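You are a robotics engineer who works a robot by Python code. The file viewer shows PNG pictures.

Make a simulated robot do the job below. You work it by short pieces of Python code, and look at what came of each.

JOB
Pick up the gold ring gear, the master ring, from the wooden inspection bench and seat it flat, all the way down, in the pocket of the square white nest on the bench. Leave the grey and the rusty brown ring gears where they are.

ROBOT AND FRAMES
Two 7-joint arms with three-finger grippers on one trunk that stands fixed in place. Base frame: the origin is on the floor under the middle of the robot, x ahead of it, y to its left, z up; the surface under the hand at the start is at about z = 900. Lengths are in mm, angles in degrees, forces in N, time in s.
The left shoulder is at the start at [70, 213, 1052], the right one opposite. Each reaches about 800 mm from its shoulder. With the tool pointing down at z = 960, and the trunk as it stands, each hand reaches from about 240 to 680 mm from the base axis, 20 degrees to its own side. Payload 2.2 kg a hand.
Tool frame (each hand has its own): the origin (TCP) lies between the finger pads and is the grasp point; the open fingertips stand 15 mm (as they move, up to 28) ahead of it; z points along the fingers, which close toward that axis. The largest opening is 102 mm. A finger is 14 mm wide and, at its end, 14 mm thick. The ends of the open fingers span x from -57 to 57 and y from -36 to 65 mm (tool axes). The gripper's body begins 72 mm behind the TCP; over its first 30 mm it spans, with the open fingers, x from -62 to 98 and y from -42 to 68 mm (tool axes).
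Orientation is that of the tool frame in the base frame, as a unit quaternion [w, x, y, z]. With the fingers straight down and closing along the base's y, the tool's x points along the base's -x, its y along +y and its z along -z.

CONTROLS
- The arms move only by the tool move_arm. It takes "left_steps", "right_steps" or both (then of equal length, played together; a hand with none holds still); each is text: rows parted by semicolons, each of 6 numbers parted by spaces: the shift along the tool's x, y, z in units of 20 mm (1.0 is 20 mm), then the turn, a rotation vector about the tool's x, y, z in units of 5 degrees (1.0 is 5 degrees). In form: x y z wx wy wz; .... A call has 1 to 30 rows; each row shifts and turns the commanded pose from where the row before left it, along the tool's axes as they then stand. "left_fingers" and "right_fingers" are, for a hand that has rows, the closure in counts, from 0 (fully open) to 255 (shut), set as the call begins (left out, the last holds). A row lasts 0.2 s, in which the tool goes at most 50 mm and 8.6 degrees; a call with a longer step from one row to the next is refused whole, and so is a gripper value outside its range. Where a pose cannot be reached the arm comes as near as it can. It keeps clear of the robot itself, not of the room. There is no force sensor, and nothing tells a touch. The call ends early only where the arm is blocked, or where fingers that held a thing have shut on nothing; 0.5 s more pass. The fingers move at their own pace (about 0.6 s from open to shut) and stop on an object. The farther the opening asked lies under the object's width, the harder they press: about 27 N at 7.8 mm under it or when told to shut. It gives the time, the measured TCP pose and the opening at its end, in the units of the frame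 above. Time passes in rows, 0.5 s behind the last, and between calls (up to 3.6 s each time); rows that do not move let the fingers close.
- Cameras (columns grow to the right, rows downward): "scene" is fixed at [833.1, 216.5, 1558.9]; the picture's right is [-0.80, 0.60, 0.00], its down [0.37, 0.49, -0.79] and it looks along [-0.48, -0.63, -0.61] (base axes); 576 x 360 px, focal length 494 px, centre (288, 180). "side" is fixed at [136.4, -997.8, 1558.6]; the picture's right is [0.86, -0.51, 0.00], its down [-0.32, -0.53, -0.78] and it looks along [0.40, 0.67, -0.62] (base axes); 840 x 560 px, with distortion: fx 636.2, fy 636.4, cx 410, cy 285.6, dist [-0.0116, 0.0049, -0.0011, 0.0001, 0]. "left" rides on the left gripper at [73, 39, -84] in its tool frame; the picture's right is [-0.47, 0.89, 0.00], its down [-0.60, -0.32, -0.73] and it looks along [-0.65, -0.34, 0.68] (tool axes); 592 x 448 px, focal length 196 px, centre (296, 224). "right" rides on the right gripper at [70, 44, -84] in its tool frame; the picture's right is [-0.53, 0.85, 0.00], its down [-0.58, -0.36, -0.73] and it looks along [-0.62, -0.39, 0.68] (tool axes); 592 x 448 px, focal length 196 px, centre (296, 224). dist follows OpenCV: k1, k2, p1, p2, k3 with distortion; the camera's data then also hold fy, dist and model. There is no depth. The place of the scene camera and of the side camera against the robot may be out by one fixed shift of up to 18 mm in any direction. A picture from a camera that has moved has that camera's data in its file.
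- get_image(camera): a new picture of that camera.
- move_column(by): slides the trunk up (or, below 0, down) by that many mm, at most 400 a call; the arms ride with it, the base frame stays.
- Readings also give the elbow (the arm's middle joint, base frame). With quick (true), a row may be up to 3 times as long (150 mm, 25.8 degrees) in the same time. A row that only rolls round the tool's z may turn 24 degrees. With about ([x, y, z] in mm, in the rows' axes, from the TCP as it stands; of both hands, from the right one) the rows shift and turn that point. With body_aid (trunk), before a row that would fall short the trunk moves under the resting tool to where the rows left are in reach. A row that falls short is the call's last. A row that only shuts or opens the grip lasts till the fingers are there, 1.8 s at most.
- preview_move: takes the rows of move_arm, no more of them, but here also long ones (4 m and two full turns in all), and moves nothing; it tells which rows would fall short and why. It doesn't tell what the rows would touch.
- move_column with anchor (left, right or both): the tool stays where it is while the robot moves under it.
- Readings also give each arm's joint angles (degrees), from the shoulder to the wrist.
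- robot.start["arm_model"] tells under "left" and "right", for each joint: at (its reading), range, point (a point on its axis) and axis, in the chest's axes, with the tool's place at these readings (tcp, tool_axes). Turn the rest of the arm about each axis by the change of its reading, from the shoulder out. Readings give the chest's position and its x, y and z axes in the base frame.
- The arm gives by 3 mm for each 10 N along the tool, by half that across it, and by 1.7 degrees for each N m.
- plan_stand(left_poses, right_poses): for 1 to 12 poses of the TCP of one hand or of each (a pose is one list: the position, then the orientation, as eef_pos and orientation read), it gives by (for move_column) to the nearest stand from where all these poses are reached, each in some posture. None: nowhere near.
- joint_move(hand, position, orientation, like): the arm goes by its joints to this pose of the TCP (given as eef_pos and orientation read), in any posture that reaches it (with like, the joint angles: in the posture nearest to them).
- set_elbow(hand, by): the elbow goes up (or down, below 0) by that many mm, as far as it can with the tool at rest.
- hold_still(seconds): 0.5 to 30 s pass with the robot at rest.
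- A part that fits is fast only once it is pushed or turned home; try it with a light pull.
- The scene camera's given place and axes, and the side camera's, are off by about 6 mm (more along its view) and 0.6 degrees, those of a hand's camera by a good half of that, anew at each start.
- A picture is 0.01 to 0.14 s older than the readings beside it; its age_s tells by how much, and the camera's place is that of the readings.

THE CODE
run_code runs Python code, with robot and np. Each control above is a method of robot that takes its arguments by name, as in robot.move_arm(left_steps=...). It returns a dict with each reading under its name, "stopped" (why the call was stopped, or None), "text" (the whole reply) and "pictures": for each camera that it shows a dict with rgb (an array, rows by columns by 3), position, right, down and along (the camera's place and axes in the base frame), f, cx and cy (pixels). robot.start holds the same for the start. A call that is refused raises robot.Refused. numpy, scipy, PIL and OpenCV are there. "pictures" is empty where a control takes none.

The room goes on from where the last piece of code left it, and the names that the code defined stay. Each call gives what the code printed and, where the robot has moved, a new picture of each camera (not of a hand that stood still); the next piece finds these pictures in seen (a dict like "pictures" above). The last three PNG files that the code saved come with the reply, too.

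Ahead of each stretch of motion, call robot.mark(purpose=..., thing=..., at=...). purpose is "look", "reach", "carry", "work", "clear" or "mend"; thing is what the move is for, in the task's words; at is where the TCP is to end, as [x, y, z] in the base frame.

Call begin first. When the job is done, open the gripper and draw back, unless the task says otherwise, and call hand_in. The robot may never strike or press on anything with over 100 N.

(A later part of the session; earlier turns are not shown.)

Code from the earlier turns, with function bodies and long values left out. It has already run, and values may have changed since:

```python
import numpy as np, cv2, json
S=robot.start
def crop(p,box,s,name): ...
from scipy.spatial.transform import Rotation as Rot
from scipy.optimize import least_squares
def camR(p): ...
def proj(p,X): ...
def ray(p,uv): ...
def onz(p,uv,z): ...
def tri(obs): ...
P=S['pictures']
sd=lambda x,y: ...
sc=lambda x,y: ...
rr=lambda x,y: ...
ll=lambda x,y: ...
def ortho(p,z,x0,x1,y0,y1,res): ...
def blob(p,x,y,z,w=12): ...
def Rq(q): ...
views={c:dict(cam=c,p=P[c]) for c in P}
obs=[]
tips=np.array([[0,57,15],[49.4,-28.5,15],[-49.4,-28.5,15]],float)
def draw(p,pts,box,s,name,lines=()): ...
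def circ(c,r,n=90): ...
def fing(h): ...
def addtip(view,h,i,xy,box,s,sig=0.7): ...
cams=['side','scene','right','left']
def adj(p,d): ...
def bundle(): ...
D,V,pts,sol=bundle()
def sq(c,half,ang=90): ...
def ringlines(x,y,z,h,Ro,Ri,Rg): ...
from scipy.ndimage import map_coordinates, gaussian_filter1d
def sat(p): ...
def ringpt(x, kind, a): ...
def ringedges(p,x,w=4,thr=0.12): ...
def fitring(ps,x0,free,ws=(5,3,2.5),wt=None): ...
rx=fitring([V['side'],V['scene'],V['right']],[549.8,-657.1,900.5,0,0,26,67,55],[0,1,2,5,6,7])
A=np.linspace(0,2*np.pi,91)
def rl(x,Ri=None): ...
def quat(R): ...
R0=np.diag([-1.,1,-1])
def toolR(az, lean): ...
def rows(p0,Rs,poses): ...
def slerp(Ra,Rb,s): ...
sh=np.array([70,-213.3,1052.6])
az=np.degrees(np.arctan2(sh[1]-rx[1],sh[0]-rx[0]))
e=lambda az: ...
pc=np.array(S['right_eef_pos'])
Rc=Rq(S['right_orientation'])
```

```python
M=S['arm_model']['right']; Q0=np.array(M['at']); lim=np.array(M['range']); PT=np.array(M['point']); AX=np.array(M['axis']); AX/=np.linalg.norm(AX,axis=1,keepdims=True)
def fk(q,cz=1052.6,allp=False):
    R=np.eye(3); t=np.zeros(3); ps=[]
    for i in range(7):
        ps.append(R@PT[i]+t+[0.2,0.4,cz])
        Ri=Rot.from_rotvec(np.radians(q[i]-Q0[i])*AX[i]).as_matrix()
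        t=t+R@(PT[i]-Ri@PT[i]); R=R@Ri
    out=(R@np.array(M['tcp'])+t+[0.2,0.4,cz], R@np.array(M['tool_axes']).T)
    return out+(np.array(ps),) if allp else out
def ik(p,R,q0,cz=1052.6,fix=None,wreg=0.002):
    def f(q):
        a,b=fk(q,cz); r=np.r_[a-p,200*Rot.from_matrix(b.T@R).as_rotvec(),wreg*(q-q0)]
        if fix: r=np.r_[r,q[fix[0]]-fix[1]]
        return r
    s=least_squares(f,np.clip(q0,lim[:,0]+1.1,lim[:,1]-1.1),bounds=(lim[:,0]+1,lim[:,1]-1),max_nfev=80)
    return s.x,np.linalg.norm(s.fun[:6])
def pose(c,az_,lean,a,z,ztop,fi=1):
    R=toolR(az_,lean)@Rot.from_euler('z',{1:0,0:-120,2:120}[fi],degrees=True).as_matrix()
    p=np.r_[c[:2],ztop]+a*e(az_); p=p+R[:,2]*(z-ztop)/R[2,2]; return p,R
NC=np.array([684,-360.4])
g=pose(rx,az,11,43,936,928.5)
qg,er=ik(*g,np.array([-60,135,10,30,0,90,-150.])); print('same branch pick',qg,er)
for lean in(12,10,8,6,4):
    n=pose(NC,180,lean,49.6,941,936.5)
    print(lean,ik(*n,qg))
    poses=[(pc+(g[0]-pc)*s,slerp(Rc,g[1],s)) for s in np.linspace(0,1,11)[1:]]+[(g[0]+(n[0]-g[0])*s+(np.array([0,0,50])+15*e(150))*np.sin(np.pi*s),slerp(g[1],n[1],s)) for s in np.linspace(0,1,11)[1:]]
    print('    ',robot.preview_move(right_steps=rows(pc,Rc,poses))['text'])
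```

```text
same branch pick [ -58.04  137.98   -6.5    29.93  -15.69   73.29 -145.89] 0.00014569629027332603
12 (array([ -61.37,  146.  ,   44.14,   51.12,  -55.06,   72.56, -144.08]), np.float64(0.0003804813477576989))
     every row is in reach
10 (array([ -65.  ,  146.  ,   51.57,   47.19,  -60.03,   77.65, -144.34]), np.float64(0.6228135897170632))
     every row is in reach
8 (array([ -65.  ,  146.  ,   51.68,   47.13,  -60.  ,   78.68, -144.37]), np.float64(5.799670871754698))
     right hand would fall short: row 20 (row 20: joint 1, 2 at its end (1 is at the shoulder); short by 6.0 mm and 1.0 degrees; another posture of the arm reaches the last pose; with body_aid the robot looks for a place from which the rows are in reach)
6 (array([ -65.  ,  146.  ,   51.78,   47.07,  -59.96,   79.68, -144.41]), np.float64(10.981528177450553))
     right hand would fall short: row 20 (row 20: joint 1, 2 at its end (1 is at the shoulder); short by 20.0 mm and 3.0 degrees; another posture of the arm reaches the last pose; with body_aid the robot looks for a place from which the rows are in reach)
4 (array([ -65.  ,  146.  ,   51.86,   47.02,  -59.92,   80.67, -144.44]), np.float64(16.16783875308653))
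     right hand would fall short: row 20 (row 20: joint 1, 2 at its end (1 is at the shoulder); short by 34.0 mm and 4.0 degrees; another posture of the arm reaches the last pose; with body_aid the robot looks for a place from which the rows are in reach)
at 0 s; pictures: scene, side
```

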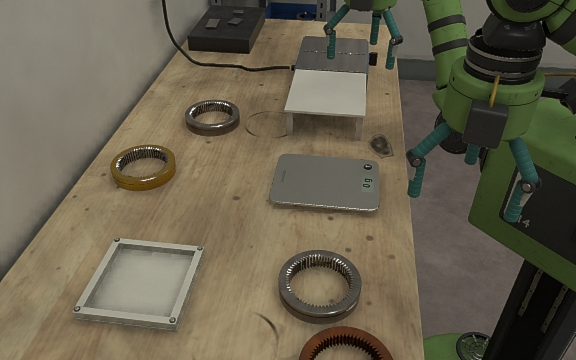

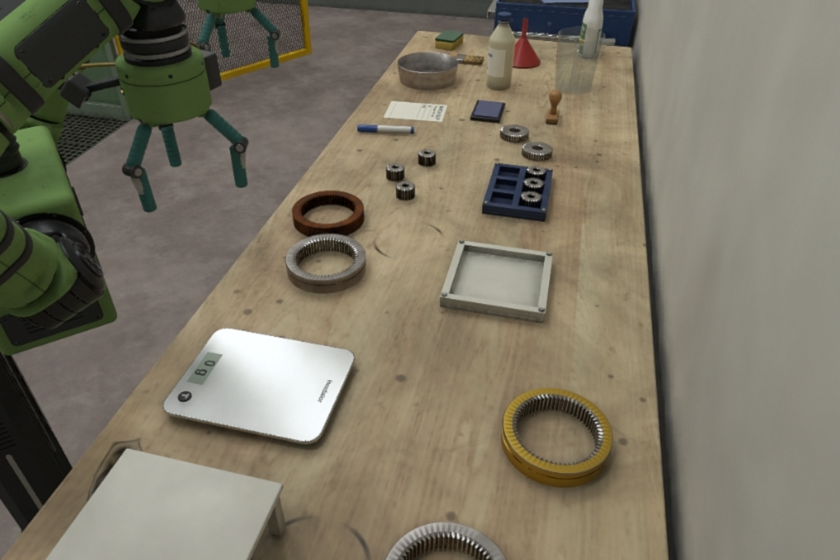

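```python
rng=np.random.default_rng(0)
def patheval(qa,qb,cz):
    a=fk(qa,cz)[0]; b=fk(qb,cz)[0]; d=(b-a)/np.linalg.norm(b-a)
    F=[fk(qa+(qb-qa)*s,cz,True) for s in np.linspace(0,1,31)]
    ps=np.array([f[0] for f in F]); dev=np.linalg.norm(np.cross(ps-a,d),axis=1).max()
    tilt=max(np.degrees(np.arccos(-f[1][2,2])) for f in F)
    return dev,tilt,np.linalg.norm(np.diff(ps,axis=0),axis=1).sum()/np.linalg.norm(b-a),ps[:,2].min(),min(f[2][3,2] for f in F)
cz=1152.6
for fi in(0,1,2):
    pp=pose(rx,az,9,43,1030,928.5,fi)
    for j3 in(-140,-110,-80,-40,0,40,60,80,100,120,140):
        got=[]
        for j5,j6,j7 in[(-120,80,0),(-120,80,120),(-120,80,-120),(60,80,0),(60,80,120),(60,80,-120)]:
            q,er=ik(*pp,np.array([95,50,j3,35,j5,j6,j7],float),cz,(2,j3))
            if er<0.5 and abs(q[2]-j3)<1 and not any(np.abs(q-g_).max()<3 for g_ in got):
                got.append(q); print(fi,q.round(0),np.array(patheval(Q0,q,cz)))
```

```text
0 [ 121.   56. -140.   38.  -64.   81.  108.] [ 115.67   43.3     1.4   955.   1151.09]
0 [ 121.   56. -140.   38.  116.  -81.  -72.] [ 285.2   118.45    2.14  985.03 1151.03]
0 [ 110.   60. -110.   38.  -85.   88.  110.] [ 119.81   35.23    1.31  986.19 1154.81]
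0 [ 110.   59. -110.   38.   95.  -88.  -70.] [ 332.67  121.27    2.26 1014.89 1154.75]
0 [  98.   60.  -80.   38. -104.   95.  109.] [ 132.69   29.69    1.26 1010.28 1153.68]
0 [  83.   56.  -40.   38. -132.  103.  104.] [ 153.34   27.07    1.28 1028.   1141.77]
0 [ 83.  32.  40.  38. 142. 106.  78.] [ 426.6    92.62    2.78 1028.82 1120.57]
0 [  90.   27.   60.   38.  -63.  -99. -107.] [ 559.01  164.02    3.53 1028.88 1125.32]
0 [ 90.  27.  60.  38. 117.  99.  73.] [ 439.85   90.21    2.86 1023.42 1125.2 ]
0 [  98.   24.   80.   38.  -86.  -91. -110.] [ 592.2   167.75    3.78 1019.98 1131.8 ]
0 [98. 24. 80. 38. 94. 91. 70.] [ 460.69   90.53    2.99 1010.18 1131.74]
0 [ 106.   24.  100.   38. -109.  -83. -109.] [ 628.08  172.34    4.04  998.21 1138.05]
0 [106.  24. 100.  38.  71.  83.  71.] [ 487.13   93.32    3.16  989.1  1138.04]
0 [114.  27. 120.  38.  47.  76.  76.] [ 516.29   98.24    3.36  962.01 1142.52]
0 [ 114.   27.  120.   38. -133.  -76. -104.] [ 665.94  172.29    4.33  961.14 1142.51]
0 [121.  32. 140.  38.  22.  72.  83.] [ 545.01  104.91    3.55  931.02 1143.81]
0 [ 121.   32.  140.   38. -158.  -72.  -97.] [ 703.57  174.48    4.65  910.24 1143.77]
1 [ 121.   56. -140.   38.  -64.   81. -132.] [ 115.68   43.3     1.4   955.04 1151.09]
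1 [ 121.   56. -140.   38.  116.  -81.   48.] [ 285.24  118.45    2.14  985.   1151.03]
1 [ 110.   60. -110.   38.  -85.   88. -130.] [ 119.86   35.23    1.31  986.21 1154.81]
1 [ 110.   59. -110.   38.   95.  -88.   50.] [ 332.7   121.27    2.26 1014.87 1154.75]
1 [  98.   60.  -80.   38. -104.   95. -131.] [ 132.73   29.69    1.26 1010.3  1153.68]
1 [  83.   56.  -40.   38. -132.  103. -136.] [ 153.37   27.07    1.28 1028.01 1141.78]
1 [  83.   32.   40.   38.  142.  106. -162.] [ 426.62   92.63    2.78 1028.8  1120.6 ]
1 [ 90.  27.  60.  38. -63. -99.  13.] [ 559.07  164.02    3.53 1028.87 1125.35]
1 [  90.   27.   60.   38.  117.   99. -167.] [ 439.86   90.22    2.86 1023.41 1125.22]
1 [ 98.  24.  80.  38. -86. -91.  10.] [ 592.26  167.75    3.78 1019.95 1131.81]
1 [  98.   24.   80.   38.   94.   91. -170.] [ 460.69   90.53    2.99 1010.15 1131.75]
1 [ 106.   24.  100.   38. -109.  -83.   11.] [ 628.14  172.34    4.04  998.18 1138.06]
1 [ 106.   24.  100.   38.   71.   83. -169.] [ 487.12   93.32    3.16  989.07 1138.05]
1 [ 114.   27.  120.   38. -133.  -76.   16.] [ 666.    172.28    4.33  961.1  1142.51]
1 [ 114.   27.  120.   38.   47.   76. -164.] [ 516.27   98.24    3.35  961.98 1142.53]
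1 [ 121.   32.  140.   38. -158.  -72.   23.] [ 703.61  174.48    4.65  910.21 1143.77]
1 [ 121.   32.  140.   38.   22.   72. -157.] [ 544.97  104.92    3.55  931.   1143.81]
2 [ 121.   56. -140.   38.  -64.   81.  -12.] [ 115.61   43.28    1.4   955.11 1151.11]
2 [ 121.   56. -140.   38.  116.  -81.  168.] [ 285.16  118.45    2.14  985.14 1151.05]
2 [ 110.   60. -110.   38.  -85.   88.  -10.] [ 119.83   35.21    1.31  986.27 1154.83]
2 [ 110.   60. -110.   38.   95.  -88.  170.] [ 332.61  121.27    2.26 1014.94 1154.77]
2 [  98.   60.  -80.   38. -104.   95.  -11.] [ 132.67   29.67    1.26 1010.34 1153.69]
2 [  83.   56.  -40.   38. -132.  103.  -16.] [ 153.26   27.05    1.28 1028.02 1141.75]
2 [ 83.  32.  40.  38. 142. 106. -42.] [ 426.5    92.6     2.78 1028.82 1120.5 ]
2 [ 90.  27.  60.  38. -63. -99. 133.] [ 558.92  164.03    3.53 1028.9  1125.27]
2 [ 90.  27.  60.  38. 117.  99. -48.] [ 439.75   90.19    2.86 1023.43 1125.15]
2 [ 98.  24.  80.  38. -86. -91. 130.] [ 592.13  167.77    3.78 1020.01 1131.77]
2 [ 98.  24.  80.  38.  94.  91. -50.] [ 460.6    90.51    2.99 1010.18 1131.71]
2 [ 106.   24.  100.   38. -109.  -83.  131.] [ 628.04  172.35    4.04  998.25 1138.05]
2 [106.  24. 100.  38.  71.  83. -49.] [ 487.08   93.3     3.16  989.09 1138.04]
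2 [114.  27. 120.  38.  47.  76. -44.] [ 516.27   98.23    3.36  961.97 1142.53]
2 [ 114.   27.  120.   38. -133.  -76.  136.] [ 665.93  172.31    4.33  961.15 1142.52]
2 [121.  32. 140.  38.  22.  71. -37.] [ 545.02  104.91    3.55  930.95 1143.83]
2 [ 121.   32.  140.   38. -158.  -72.  143.] [ 703.59  174.49    4.65  910.2  1143.79]
at 0 s; pictures: none, as the robot has not moved
```

```python
print('bench far edge',onz(V['side'],[[640,200],[655,400],[668,550]],900.5))
qa,er=ik(pc,Rc,Q0,cz); print('anchored start',qa,er)
pp=pose(rx,az,9,43,1015,928.5)
for nm,qs in(('free',Q0),('anch',qa)):
  for j3 in(-90,-70,-50):
    q,er=ik(*pp,np.array([95,58,j3,35,-110,95,-130.]),cz,(2,j3))
    print(nm,q.round(0),np.array(patheval(qs,q,cz)))
    if j3==-70:
      for s in np.linspace(0,1,11):
        p,R,ps=fk(qs+(q-qs)*s,cz,True); T=tips@R.T+p
        print('   ',p.round(0),'tipz %.0f wall %.0f'%(T[:,2].min(),((1390-(T[:,0]-T[:,1]))/2**.5).min()),'elbow',ps[3].round(0))
```

```text
bench far edge [[1094.76 -287.48  900.5 ]
 [ 713.12 -672.04  900.5 ]
 [ 559.37 -830.    900.5 ]]
anchored start [  28.56  130.8     8.28  117.98  -37.24  103.57 -153.21] 0.00047565267732799064
free [ 100.   60.  -90.   38.  -97.   91. -131.] [ 127.76   31.28    1.25  991.95 1152.59]
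free [  92.   60.  -70.   38. -110.   95. -132.] [ 136.58   28.51    1.25 1004.5  1149.24]
    [ 244. -334. 1315.] tipz 1300 wall 520 elbow [   9. -394. 1388.]
    [ 253. -404. 1312.] tipz 1286 wall 460 elbow [  -4. -429. 1351.]
    [ 263. -473. 1290.] tipz 1259 wall 405 elbow [  -6. -459. 1311.]
    [ 276. -534. 1251.] tipz 1218 wall 355 elbow [   2. -484. 1270.]
    [ 296. -580. 1201.] tipz 1169 wall 312 elbow [  21. -501. 1231.]
    [ 324. -611. 1145.] tipz 1117 wall 276 elbow [  49. -512. 1198.]
    [ 359. -626. 1091.] tipz 1062 wall 246 elbow [  84. -515. 1172.]
    [ 397. -629. 1046.] tipz 1018 wall 221 elbow [ 124. -511. 1155.]
    [ 436. -625. 1016.] tipz 990 wall 198 elbow [ 167. -500. 1149.]
    [ 473. -620. 1005.] tipz 984 wall 177 elbow [ 208. -483. 1154.]
    [ 508. -617. 1015.] tipz 991 wall 155 elbow [ 246. -460. 1168.]
free [  84.   57.  -50.   38. -124.  100. -134.] [ 147.02   27.17    1.26 1012.41 1142.56]
anch [ 100.   60.  -90.   38.  -97.   91. -131.] [  60.55   29.57    1.12  997.05 1152.26]
anch [  92.   60.  -70.   38. -110.   95. -132.] [  77.63   27.67    1.11 1009.82 1148.94]
    [ 244. -334. 1216.] tipz 1201 wall 519 elbow [  -1. -439. 1342.]
    [ 273. -384. 1222.] tipz 1197 wall 461 elbow [  -2. -464. 1306.]
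    [ 300. -438. 1216.] tipz 1185 wall 404 elbow [   5. -484. 1270.]
    [ 325. -488. 1196.] tipz 1162 wall 351 elbow [  20. -500. 1236.]
    [ 352. -530. 1164.] tipz 1131 wall 305 elbow [  43. -510. 1206.]
    [ 381. -562. 1126.] tipz 1095 wall 266 elbow [  71. -515. 1180.]
    [ 411. -584. 1086.] tipz 1058 wall 234 elbow [ 105. -514. 1162.]
    [ 440. -596. 1050.] tipz 1025 wall 209 elbow [ 141. -508. 1151.]
    [ 467. -603. 1023.] tipz 1000 wall 188 elbow [ 178. -496. 1149.]
    [ 490. -609. 1010.] tipz 988 wall 170 elbow [ 213. -480. 1155.]
    [ 508. -617. 1015.] tipz 991 wall 155 elbow [ 246. -460. 1168.]
anch [  84.   57.  -50.   38. -124.  100. -134.] [  98.16   27.69    1.14 1015.   1142.3 ]
at 0 s; pictures: none, as the robot has not moved
```

```python
fl=lambda a:[round(float(v),2) for v in a]
G=pose(rx,az,9,43,935.5,928.5)
robot.mark(purpose='reach',thing='gold ring gear',at=fl(G[0]))
r=robot.move_column(by=100,anchor='right'); print(r['text'])
cz=r['chest position'][2]; qs=np.array(r['right_joint angles'])
pp=pose(rx,az,9,43,1020,928.5)
q,er=ik(*pp,np.array([95,58,-75,35,-110,95,-130.]),cz,(2,-75)); ev=patheval(qs,q,cz); print(q,er,np.array(ev))
if r['stopped'] is None and er<0.5 and ev[0]<160 and ev[3]>990:
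    r=robot.joint_move(hand='right',position=fl(pp[0]),orientation=quat(pp[1]),like=fl(q)); print(r['text'])
print(pp[0],np.array(quat(pp[1])).round(4).tolist())
```

```text
clock: 2.1
left_eef_pos: [412.7, -3.1, 1317.8]
left_orientation: [0.0, -0.001, 1.0, 0.0]
left_width: 99.7
left_joint angles: [144.7, -1.5, -106.6, 46.6, 142.8, -115.1, 52.2]
left_elbow: [254.7, 175.0, 1390.2]
right_eef_pos: [243.8, -334.2, 1215.1]
right_orientation: [-0.001, 0.0, 1.0, 0.0]
right_width: 99.6
right_joint angles: [29.0, 132.5, 6.9, 118.3, -36.6, 102.2, -154.5]
right_elbow: [-4.6, -432.2, 1346.7]
trunk travel left (down, up): [-689.0, 251.0]
chest position: [0.0, -1.3, 1152.2]
chest axes: [[1.0, 0.0, 0.0001], [0.0, 1.0, 0.0], [-0.0001, 0.0, 1.0]]
[  94.56   59.94  -75.     37.79 -106.75   94.79 -131.27] 1.8755146221026693e-05 [  76.3    28.03    1.12 1011.31 1150.92]
clock: 5.1
left_eef_pos: [412.8, -2.9, 1317.8]
left_orientation: [0.0, -0.001, 1.0, 0.0]
left_width: 99.7
left_joint angles: [144.2, -1.2, -105.6, 47.1, 141.9, -115.1, 52.7]
left_elbow: [252.1, 179.2, 1392.5]
right_eef_pos: [507.6, -615.2, 1020.0]
right_orientation: [0.078, 0.591, 0.803, -0.008]
right_width: 99.6
right_joint angles: [93.2, 60.0, -72.1, 38.2, -108.4, 95.4, -131.2]
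right_elbow: [243.0, -460.9, 1170.2]
trunk travel left (down, up): [-689.0, 251.0]
chest position: [0.4, 0.1, 1152.4]
chest axes: [[1.0, 0.0, -0.0001], [0.0, 1.0, -0.0001], [0.0001, 0.0001, 1.0]]
[ 507.66 -616.68 1020.  ] [0.078, 0.5906, 0.8031, -0.0087]
at 5 s; pictures: scene, right, left, side
```

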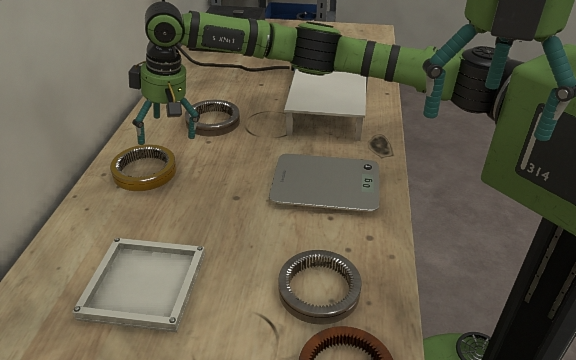

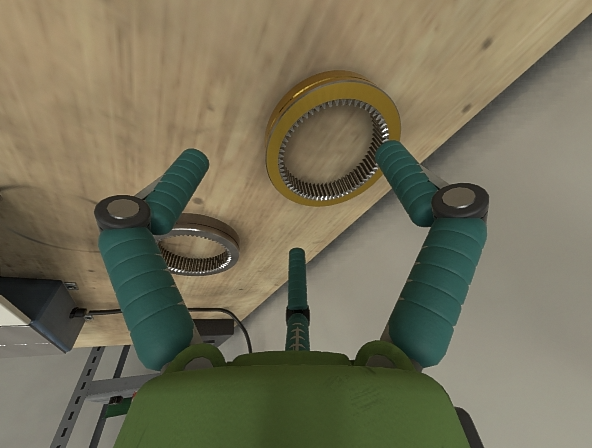

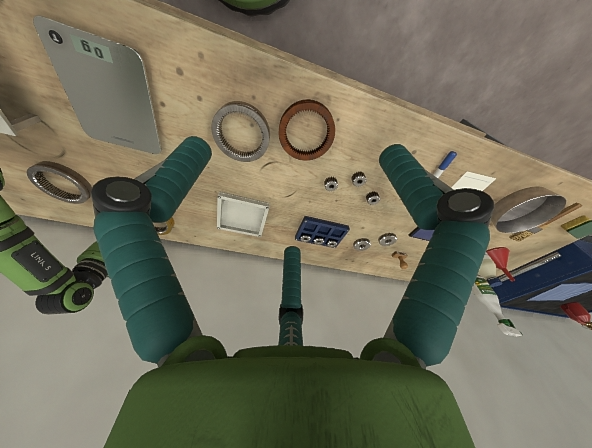

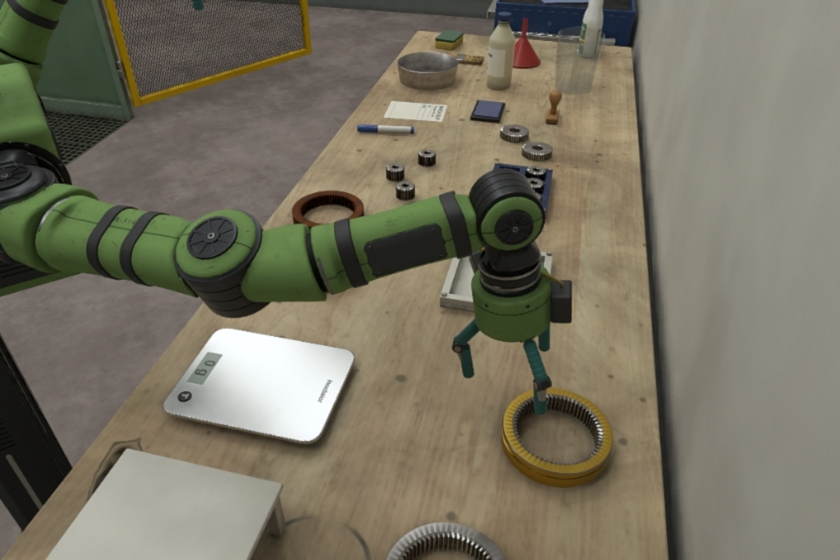

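```python
def addview(name,r,pics):
    views[name]=dict(cam='right',p=pics['right'],R=Rq(r['right_orientation']),t=np.array(r['right_eef_pos']),pics=pics,w=r['right_width'])
addview('r1',r,dict(seen))
def A_(p,c): return adj(p,D[c])
v1=A_(seen['right'],'right')
x1=fitring([v1],rx,[0,1,2],ws=(6,4,3)); x1b=fitring([v1],rx,[0,1,5,6,7],ws=(6,4,3))
kp=np.array([pts[k] for k in pts])
draw(v1,[p for p in kp if (p-v1['position'])@v1['along']>20],(0,0,592,330),3,'a.png',rl(rx,50)+fing('r1'))
draw(A_(seen['side'],'side'),[],(440,300,620,490),6,'b.png',rl(rx)+fing('r1'))
draw(A_(seen['scene'],'scene'),[],(100,90,220,200),9,'c.png',rl(rx)+fing('r1'))
```

```text
n [160] rms 0.34 [ 550.2  -657.79  901.39    0.      0.     28.18   66.48   54.75]
n [160] rms 0.34 [ 550.2  -657.72  900.58    0.      0.     29.2    66.32   54.68]
at 5 s; pictures: a.png, b.png, c.png
```

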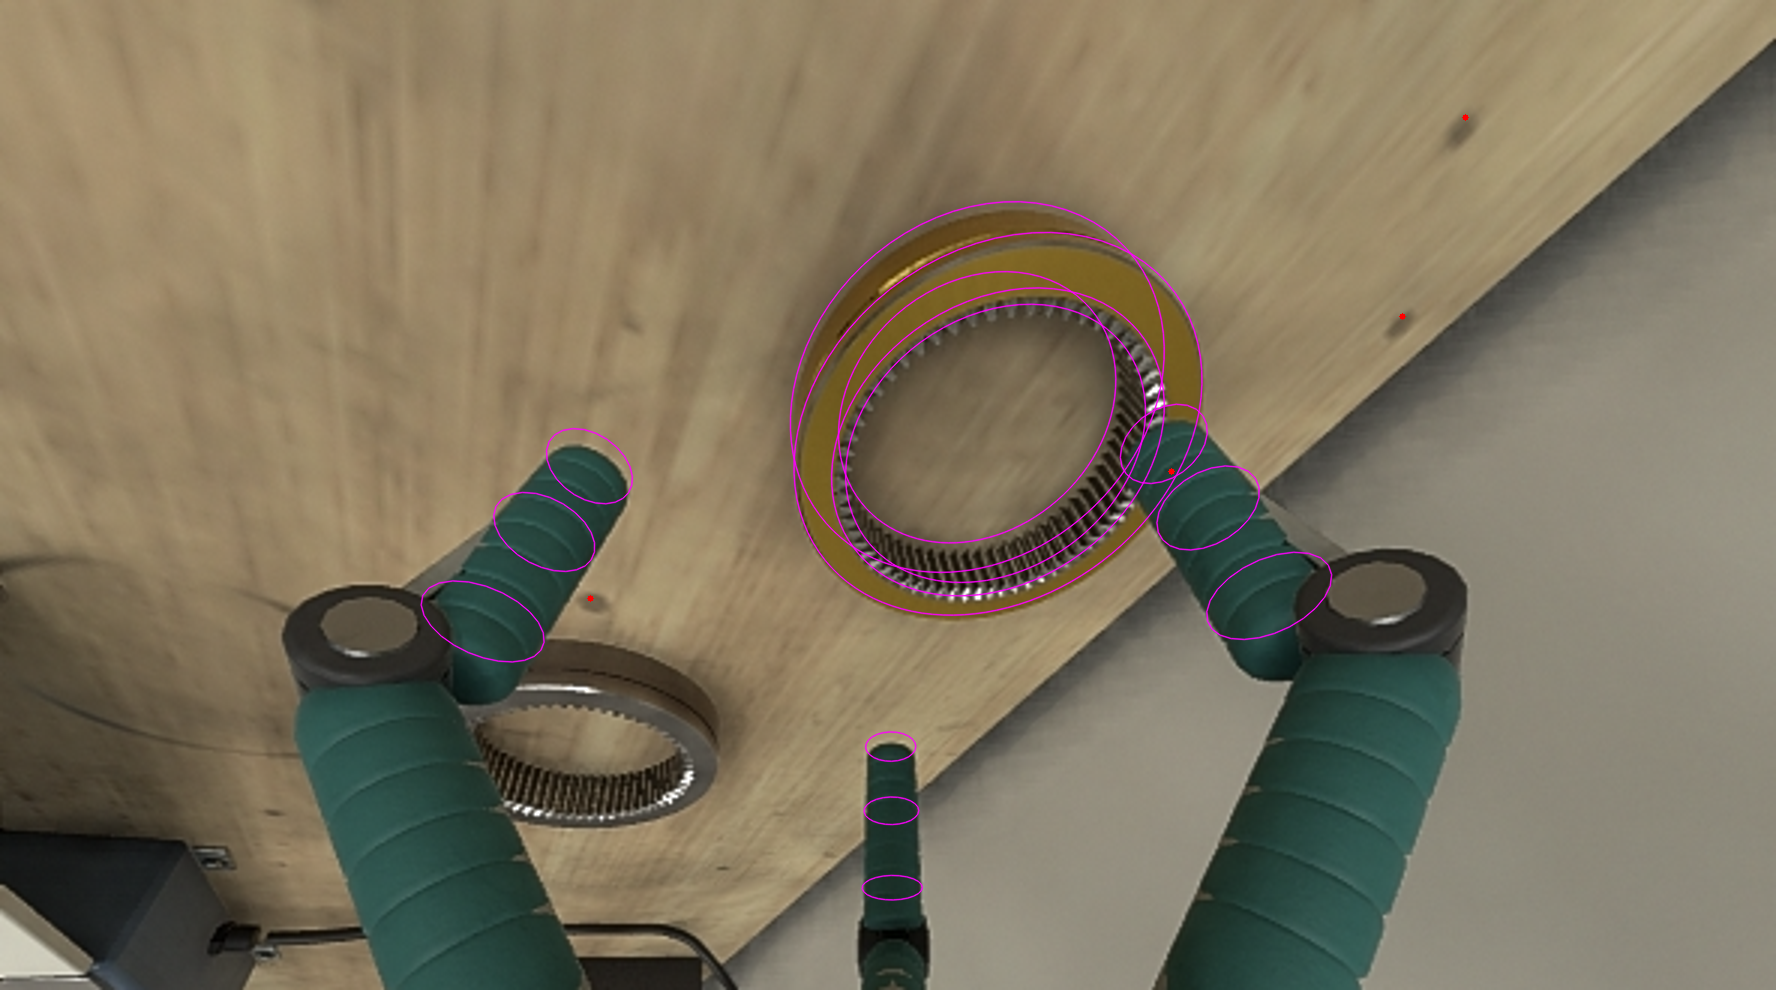

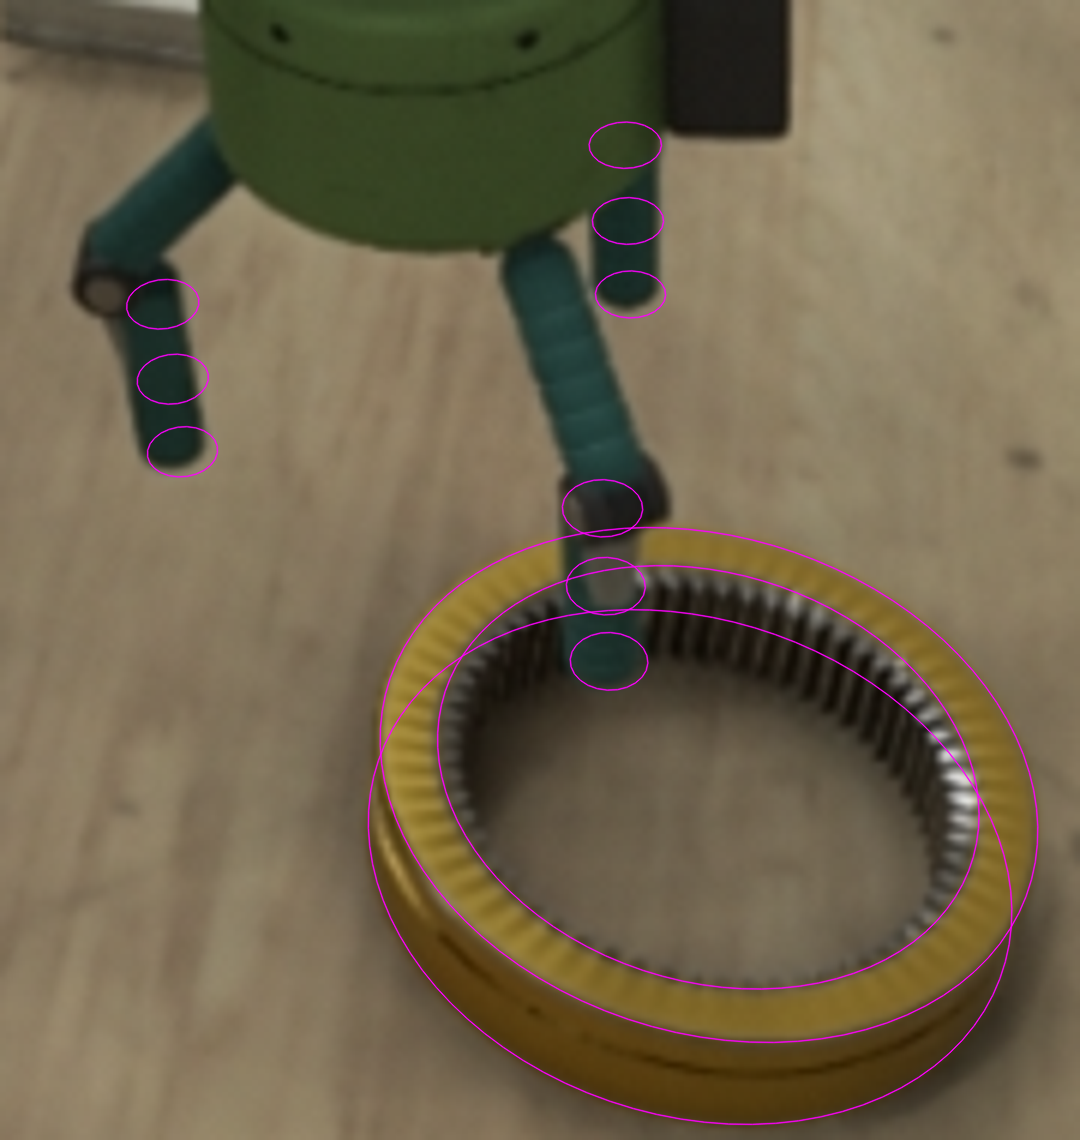

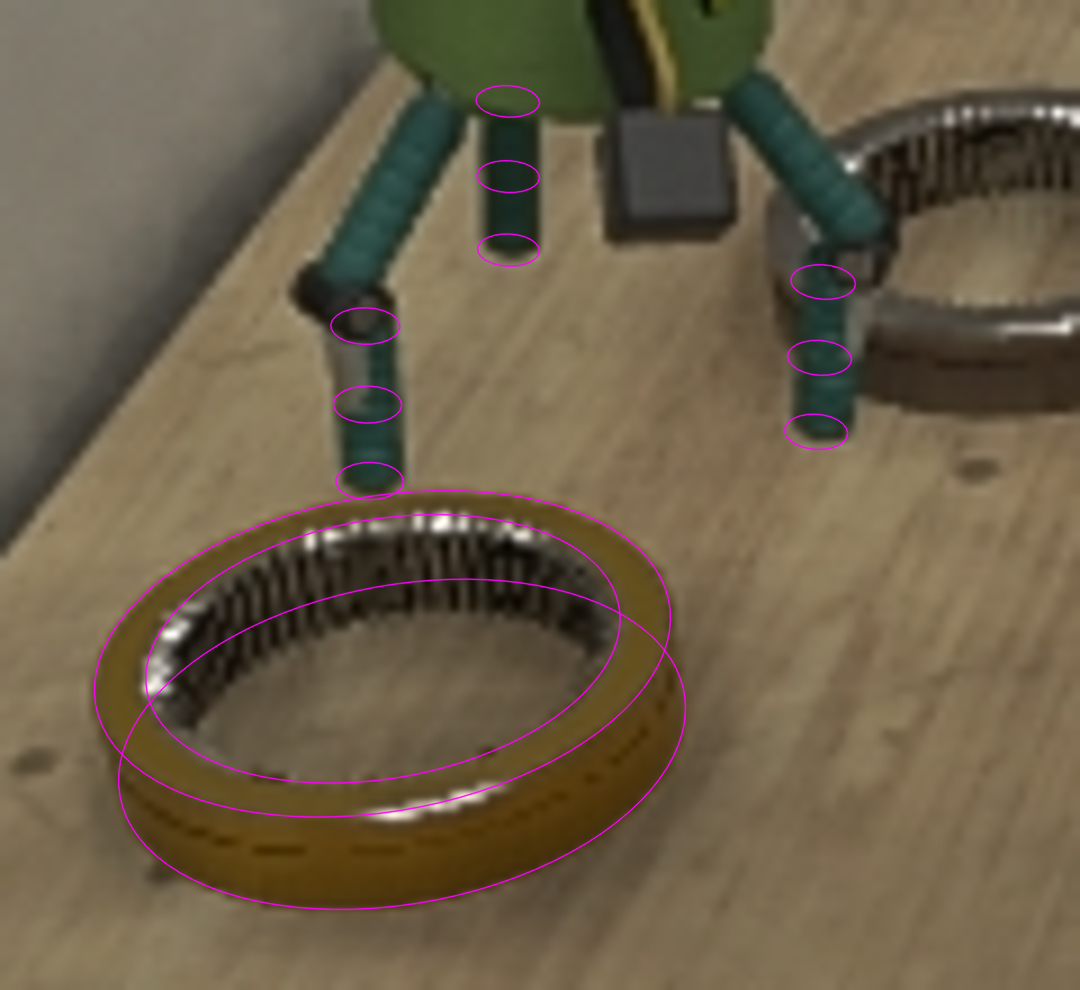

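```python
FD=np.array([[0,1,0],[np.sqrt(3)/2,-.5,0],[-np.sqrt(3)/2,-.5,0]])
def ext(w):
    d=w/2+7; return 28-(52-np.sqrt(52**2-(d-23)**2))
def sdf(Y,c,rf,rr_):
    q=np.stack([np.hypot(Y[...,0]-c[0],Y[...,1]-c[1])-(rf-rr_),Y[...,2]-(c[2]-rr_)],-1)
    return np.linalg.norm(np.maximum(q,0),axis=-1)+np.minimum(q.max(-1),0)-rr_
def fingedges(p,R,t,wd,which=(0,1,2),w=5,Lf=20,step=2.0):
    im=p['rgb'].astype('f4'); s=im[...,0]; out=[]
    for i in which:
        c=FD[i]*(wd/2+7)+[0,0,ext(wd)]
        X=np.vstack([circ(c-[0,0,dz],r_,36) for dz,r_ in((0,4.5),(0.7,6.2),(2.5,7),(40,7))])
        uv=proj(p,X@R.T+t); hull=cv2.convexHull(uv.astype('f4'))[:,0].astype(float); cen=uv.mean(0)
        u0,u1=proj(p,np.array([c,c-[0,0,Lf]])@R.T+t)
        hh=np.vstack([hull,hull[:1]]); sl=np.r_[0,np.cumsum(np.linalg.norm(np.diff(hh,axis=0),axis=1))]
        E=[]
        for a in np.arange(0,sl[-1],step):
            j=np.searchsorted(sl,a,'right')-1; tt=(hh[j+1]-hh[j])/(sl[j+1]-sl[j]); u=hh[j]+tt*(a-sl[j]); n=np.array([tt[1],-tt[0]])
            if n@(u-cen)<0:n=-n
            if (u-u0)@(u1-u0)/((u1-u0)@(u1-u0))>1: continue
            ds=np.arange(-w,w+.01,.1); q=u+ds[:,None]*n-0.5
            pr=map_coordinates(s,[q[:,1],q[:,0]],order=1); pg=map_coordinates(im[...,1],[q[:,1],q[:,0]],order=1)
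            g=gaussian_filter1d(pr,6,order=1); k=np.argmax(g)
            if k<8 or k>len(ds)-9: continue
            k0,k1=max(k-15,0),min(k+15,len(ds)-1)
            if pr[k1]-pr[k0]<45 or pg[k0]-pr[k0]<5: continue
            E.append(u+ds[k]*n)
        if len(E)>3: out.append((i,np.array(E)))
    return out
def fingres(p,R,t,wd,i,E,dd=0,de=0,rf=7,rr_=2.5):
    c=FD[i]*(wd/2+7+dd)+[0,0,ext(wd)+de]
    o=R.T@(p['position']-t); d=ray(p,E)@R
    L=np.linalg.norm(c-o); ts=L+np.arange(-35,12,0.4)
    return sdf(o+d[:,None,:]*ts[None,:,None],c,rf,rr_).min(1)*p['f']/L
FE=[];RE=[];LE=[]
def addfing(view,pic,hv,which=(0,1,2),w=5,sig=1.0):
    c=views[view]['cam']; v=views[hv]
    for i,E in fingedges(A_(pic,c),v['R'],v['t'],v['w'],which,w): FE.append((view,hv,i,E,sig))
views['right']['w']=99.6; views['left']['w']=99.7
addfing('right',P['right'],'right',w=7); addfing('left',P['left'],'left',w=7); addfing('r1',seen['right'],'r1',w=7)
addfing('side',P['side'],'right',w=3); addfing('scene',P['scene'],'right',w=3); addfing('scene',P['scene'],'left',w=3)
addfing('side',seen['side'],'r1',(0,1),w=3); addfing('scene',seen['scene'],'r1',w=2.5)
print([(f[0],f[1],f[2],len(f[3])) for f in FE])
def addring(view,p,x,sig=1.0):
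    E=ringedges(p,x,3)[::2]
    for kind in('top','bot','in'):
        e_=[q for q in E if q[0]==kind]
        if e_: RE.append((view,kind,np.array([q[1] for q in e_]),np.array([q[2] for q in e_]),np.array([q[3] for q in e_]),sig))
for v in('side','scene','right'): addring(v,V[v],rx)
addring('r1',v1,x1)
for k,uv in((5,(1462,131)),(6,(1400,325)),(11,(594,603))):
    X=onz(v1,np.array(uv)/3,900.5)[0]; obs.append(('r1',('k',k),blob(v1,X[0],X[1],900.5),0.4))
def bundle2():
    ks=sorted({o[1][1] for o in obs if o[1][0]=='k'})
    k0=np.concatenate([pts[('k',k)][:2] for k in ks])
    hv=[v for v in views if views[v]['cam'] in('left','right')]
    x0=np.r_[np.concatenate([D[c] for c in cams]),sol.x[24:30],rx[[0,1,5,6,7]],0,0,7,2.5,68.7,922.3,81,k0,np.zeros(6*len(hv))]
    n0=42+len(k0)
    def unpack(x):
        D={c:x[6*i:6*i+6] for i,c in enumerate(cams)}; V={}; H={}
        for v in views:
            p=adj(views[v]['p'],D[views[v]['cam']])
            if v in hv:
                j=n0+6*hv.index(v); dR=Rot.from_rotvec(np.radians(x[j+3:j+6])).as_matrix(); t=views[v]['t']
                p['position']=t+x[j:j+3]+dR@(p['position']-t)
                for a in('right','down','along'): p[a]=dR@p[a]
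                H[v]=(dR@views[v]['R'],t+x[j:j+3])
            V[v]=p
        pts={('k',k):np.r_[x[42+2*j:44+2*j],x[24]] for j,k in enumerate(ks)}
        for i in range(4):
            a=np.radians(x[29]-90*i); pts[('s',i)]=np.array([x[25]+x[28]*np.cos(a),x[26]+x[28]*np.sin(a),x[27]])
        return D,V,H,pts,np.r_[x[30:32],x[24],0,0,x[32:35]]
    def f(x):
        D,V,H,pts,ring=unpack(x); r=[]
        for v,k,uv,s in obs: r.append((proj(V[v],pts[k])[0]-uv)/s)
        for v,h,i,E,s in FE: r.append(fingres(V[v],*H[h],views[h]['w'],i,E,*x[35:39])/s)
        for v,kind,a,uv,n,s in RE: r.append(((proj(V[v],ringpt(ring,kind,a))-uv)*n).sum(1)/s)
        for v,side_,inner,uv,s in LE:
            a=np.radians(x[29]+45+90*side_); X=onz(V[v],uv,x[40])
            r.append(((X[:,:2]-x[25:27])@[np.cos(a),np.sin(a)]-(x[39] if inner else x[41]))/s)
        for c in cams: r.append(D[c]/([10,10,12,.5,.5,.5] if c in('side','scene') else [3,3,4,.35,.35,.35]))
        r.append(x[n0:]/np.tile([.3,.3,.3,.1,.1,.1],len(hv)))
        r.append([(x[24]-900)/10,x[35]/1,x[36]/0.7,(x[37]-7)/.5,(x[38]-2.5)/1,(x[39]-68.7)/3,(x[40]-x[27]+1.3)/1,(x[41]-81)/3])
        return np.concatenate(r)
    s=least_squares(f,x0,loss='soft_l1',f_scale=1,max_nfev=25)
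    sg=np.sqrt(np.diag(np.linalg.inv(s.jac.T@s.jac)))
    D_,V,H,pts_,ring=unpack(s.x)
    print('rms',np.sqrt(np.mean(s.fun**2)),'max',np.abs(s.fun).max()); print(D_); print('table,nest',s.x[24:30],'+-',sg[24:30]); print('ring',ring,sg[30:35]); print('finger',s.x[35:39],'pocket',s.x[39:42],sg[39:42]); print(hv,s.x[n0:].reshape(-1,6))
    return D_,V,pts_,s,ring
D,V,pts,sol,rx=bundle2()
draw(V['r1'],[],(150,50,450,280),5,'a.png',rl(rx,50)+fing('r1'))
```

```text
[('right', 'right', 0, 42), ('right', 'right', 1, 45), ('right', 'right', 2, 29), ('left', 'left', 0, 45), ('left', 'left', 1, 25), ('left', 'left', 2, 26), ('r1', 'r1', 0, 27), ('r1', 'r1', 1, 46), ('r1', 'r1', 2, 30), ('side', 'right', 0, 23), ('side', 'right', 1, 24), ('side', 'right', 2, 23), ('scene', 'right', 0, 16), ('scene', 'right', 1, 15), ('scene', 'right', 2, 14), ('scene', 'left', 1, 13), ('scene', 'left', 2, 21), ('side', 'r1', 0, 20), ('side', 'r1', 1, 17), ('scene', 'r1', 0, 12), ('scene', 'r1', 1, 10), ('scene', 'r1', 2, 11)]
rms 0.583743599243896 max 7.221740307610277
{'side': array([-4.17,  5.66,  0.81,  0.07,  0.18,  0.03]), 'scene': array([ 3.69,  8.11, 10.06, -0.13,  0.27, -0.12]), 'right': array([ 0.15,  0.14,  3.17, -0.1 ,  0.23,  0.2 ]), 'left': array([-0.47,  3.55,  5.29,  0.01, -0.29, -0.  ])}
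table,nest [ 900.08  685.17 -361.31  923.11  107.01   89.98] +- [0.98 0.65 0.56 1.06 0.29 0.16]
ring [ 550.56 -657.05  900.08    0.      0.     28.34   66.87   54.99] [0.4  0.47 0.36 0.19 0.15]
finger [ 1.16 -0.05  6.79  2.55] pocket [ 68.7  921.81  81.  ] [3.   1.45 3.  ]
['right', 'left', 'r1'] [[ 0.07 -0.04 -0.02 -0.01 -0.25  0.01]
 [-0.04  0.07  0.01 -0.01 -0.01 -0.04]
 [-0.02 -0.03  0.02  0.05  0.06  0.01]]
at 5 s; pictures: a.png
```

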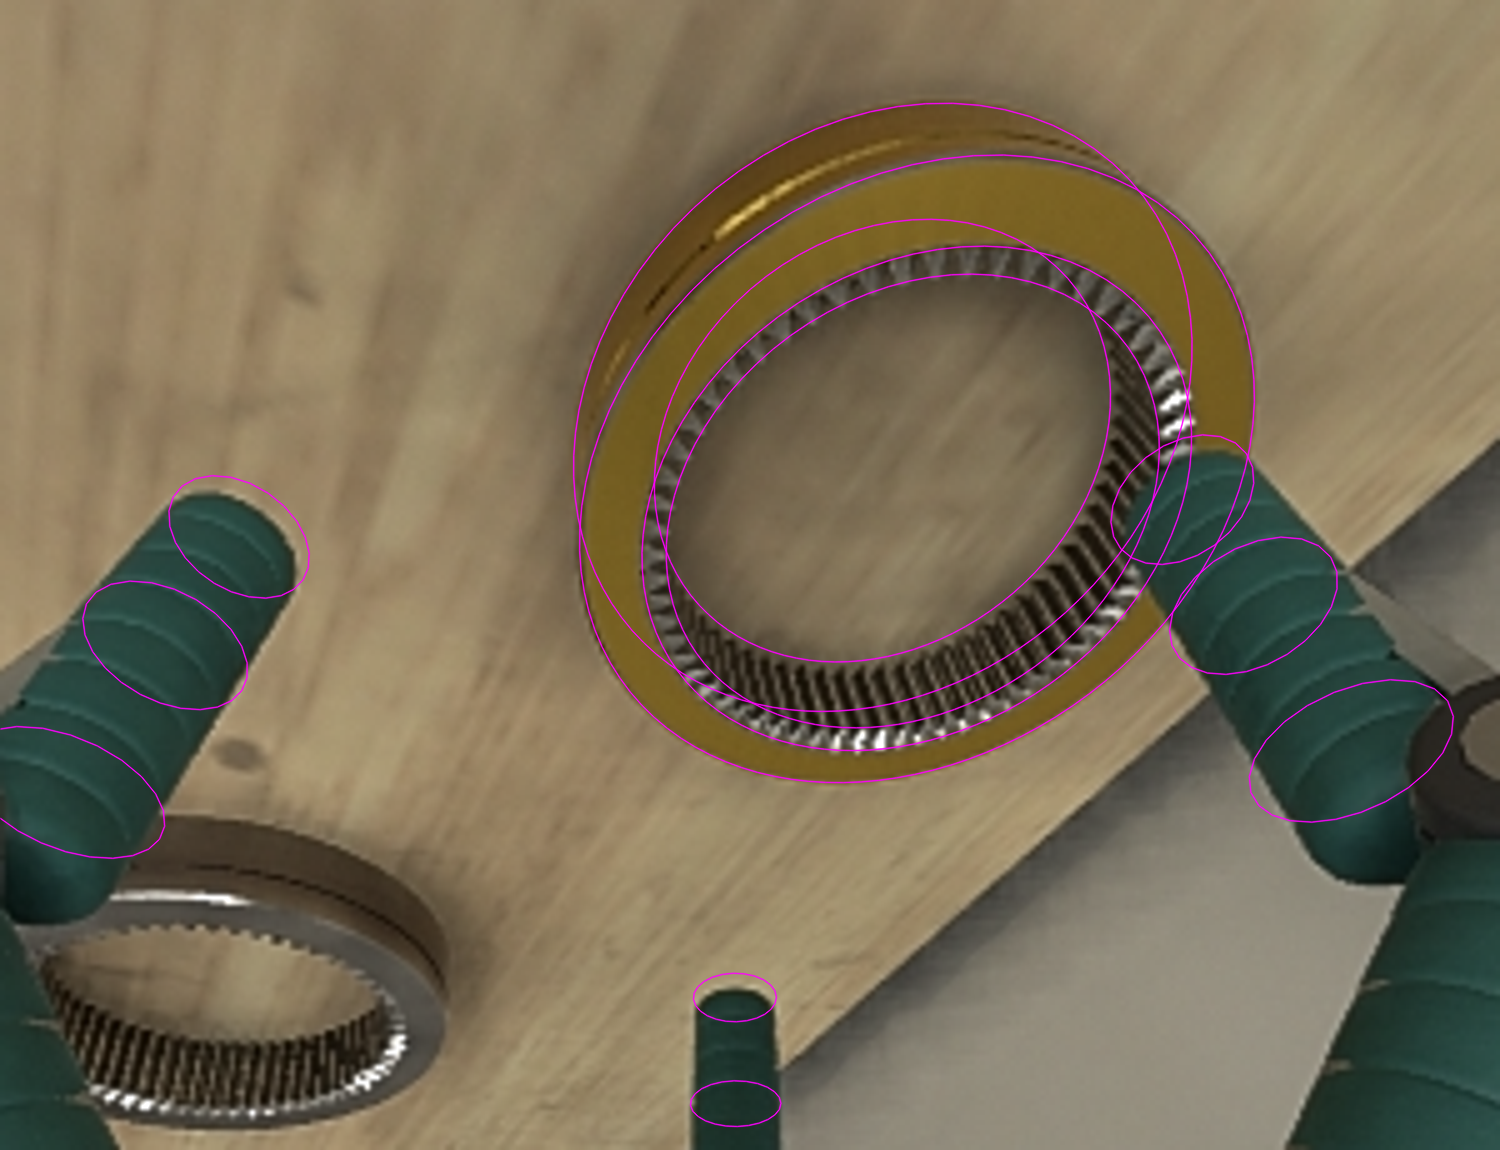

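```python
def cur(r): return np.array(r['right_eef_pos']),Rq(r['right_orientation'])
def ease(n): s=np.linspace(0,1,n+1)[1:]; return s*s*(3-2*s)
def line(a,b,n): return [(a[0]+(b[0]-a[0])*s,slerp(a[1],b[1],s)) for s in ease(n)]
c0=cur(r)
PRE=pose(rx,az,9,43,969,928.4); G=pose(rx,az,9,43.5,935,928.4)
t=robot.preview_move(right_steps=rows(*c0,line(c0,PRE,5)+line(PRE,G,4)))['text']; print(t)
if 'every row' in t:
    robot.mark(purpose='reach',thing='gold ring gear',at=fl(G[0]))
    r=robot.move_arm(right_steps=rows(*c0,line(c0,PRE,5)),right_fingers=122); print(r['text']); print(PRE[0],np.array(quat(PRE[1])).round(4).tolist())
```

```text
every row is in reach
clock: 6.6
left_eef_pos: [412.8, -2.9, 1317.9]
left_orientation: [0.0, -0.001, 1.0, -0.001]
left_width: 99.7
left_joint angles: [144.2, -1.2, -105.6, 47.0, 141.9, -115.2, 52.7]
left_elbow: [252.1, 179.2, 1392.5]
right_eef_pos: [513.8, -626.0, 968.8]
right_orientation: [0.078, 0.591, 0.803, -0.008]
right_width: 50.7
right_joint angles: [87.1, 58.0, -71.9, 32.8, -106.5, 88.4, -133.8]
right_elbow: [250.4, -454.7, 1150.6]
right joints allow a turn about the tool's z of: [300.0, -40.0]
trunk travel left (down, up): [-689.0, 251.0]
chest position: [0.3, 0.1, 1152.4]
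chest axes: [[1.0, 0.0, 0.0], [0.0, 1.0, -0.0001], [0.0, 0.0001, 1.0]]
[ 514.21 -623.55  969.  ] [0.078, 0.5906, 0.8031, -0.0087]
at 7 s; pictures: scene, right, side
```

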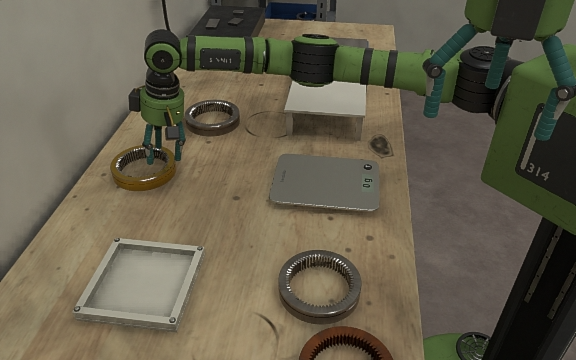

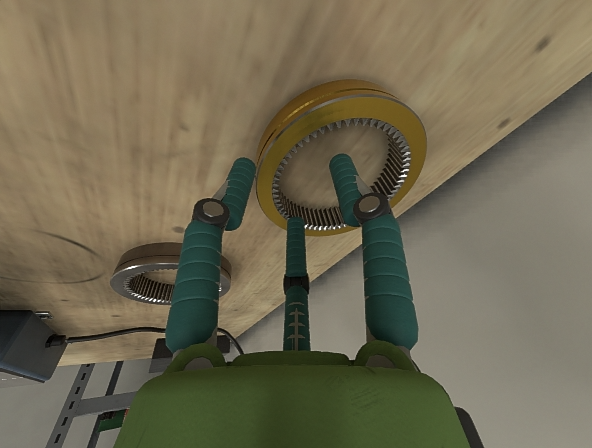

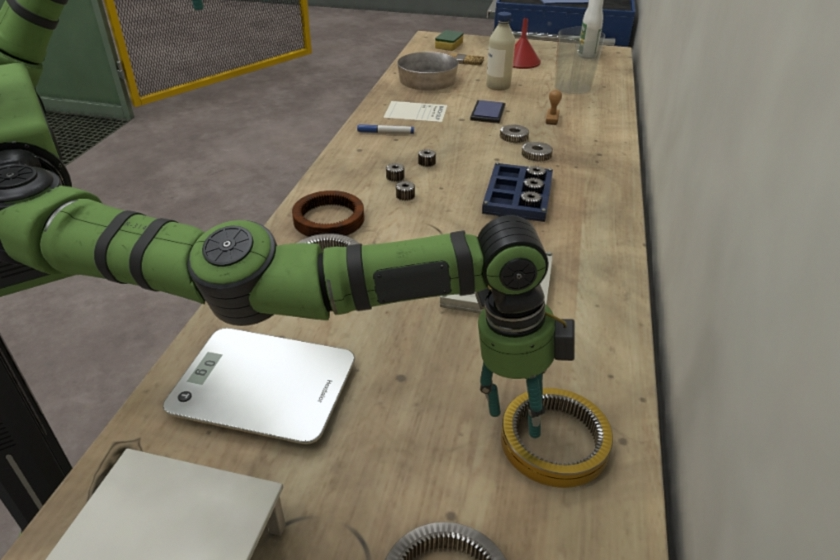

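```python
addview('r2',r,dict(seen)); v2=A_(seen['right'],'right')
x2=fitring([v2],rx,[0,1,2],ws=(6,4,3))
vv=views['r2']
FEs=fingedges(v2,vv['R'],vv['t'],vv['w'],w=5)
s=least_squares(lambda y:np.concatenate([fingres(v2,vv['R'],vv['t'],vv['w'],i,E,y[0],y[1],6.8,2.55) for i,E in FEs]),[0,0],loss='soft_l1'); print('dd,de',s.x,np.sqrt(np.mean(s.fun**2)),[len(E) for i,E in FEs])
d_=vv['w']/2+7+s.x[0]; e_=ext(vv['w'])+s.x[1]; print(d_,e_)
T=(FD*d_+[0,0,e_])@vv['R'].T+vv['t']; print(T)
for X in T:
    Y=X+vv['R'][:,2]*(928.4-X[2])/vv['R'][2,2]; print('radius at top plane',np.hypot(*(Y-x2[:3])[:2]),np.hypot(*(Y-rx[:3])[:2]))
def fing2(v,d,e_): return [circ(FD[i]*d+[0,0,e_-dz],6.8,24)@v['R'].T+v['t'] for i in range(3) for dz in(2,22)]
draw(v2,[],(200,60,450,260),5,'a.png',rl(rx,50)+fing2(vv,d_,e_))
draw(A_(seen['side'],'side'),[],(460,340,620,490),7,'b.png',rl(rx)+fing2(vv,d_,e_))
draw(A_(seen['scene'],'scene'),[],(100,110,200,200),10,'c.png',rl(rx)+fing2(vv,d_,e_))
```

```text
n [145] rms 0.47 [ 550.82 -655.92  899.19    0.      0.     28.34   66.87   54.99]
dd,de [1.8  2.36] 0.5928695964886282 [35, 30, 19]
34.154280427182414 29.50910643766529
[[ 549.67 -618.8   942.36]
 [ 492.43 -606.22  934.31]
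 [ 509.55 -662.28  942.28]]
radius at top plane 35.632677146866584 36.76827951945512
radius at top plane 75.74202245127346 76.28468675573728
radius at top plane 40.40782703581415 39.94839673736813
at 7 s; pictures: a.png, b.png, c.png
```

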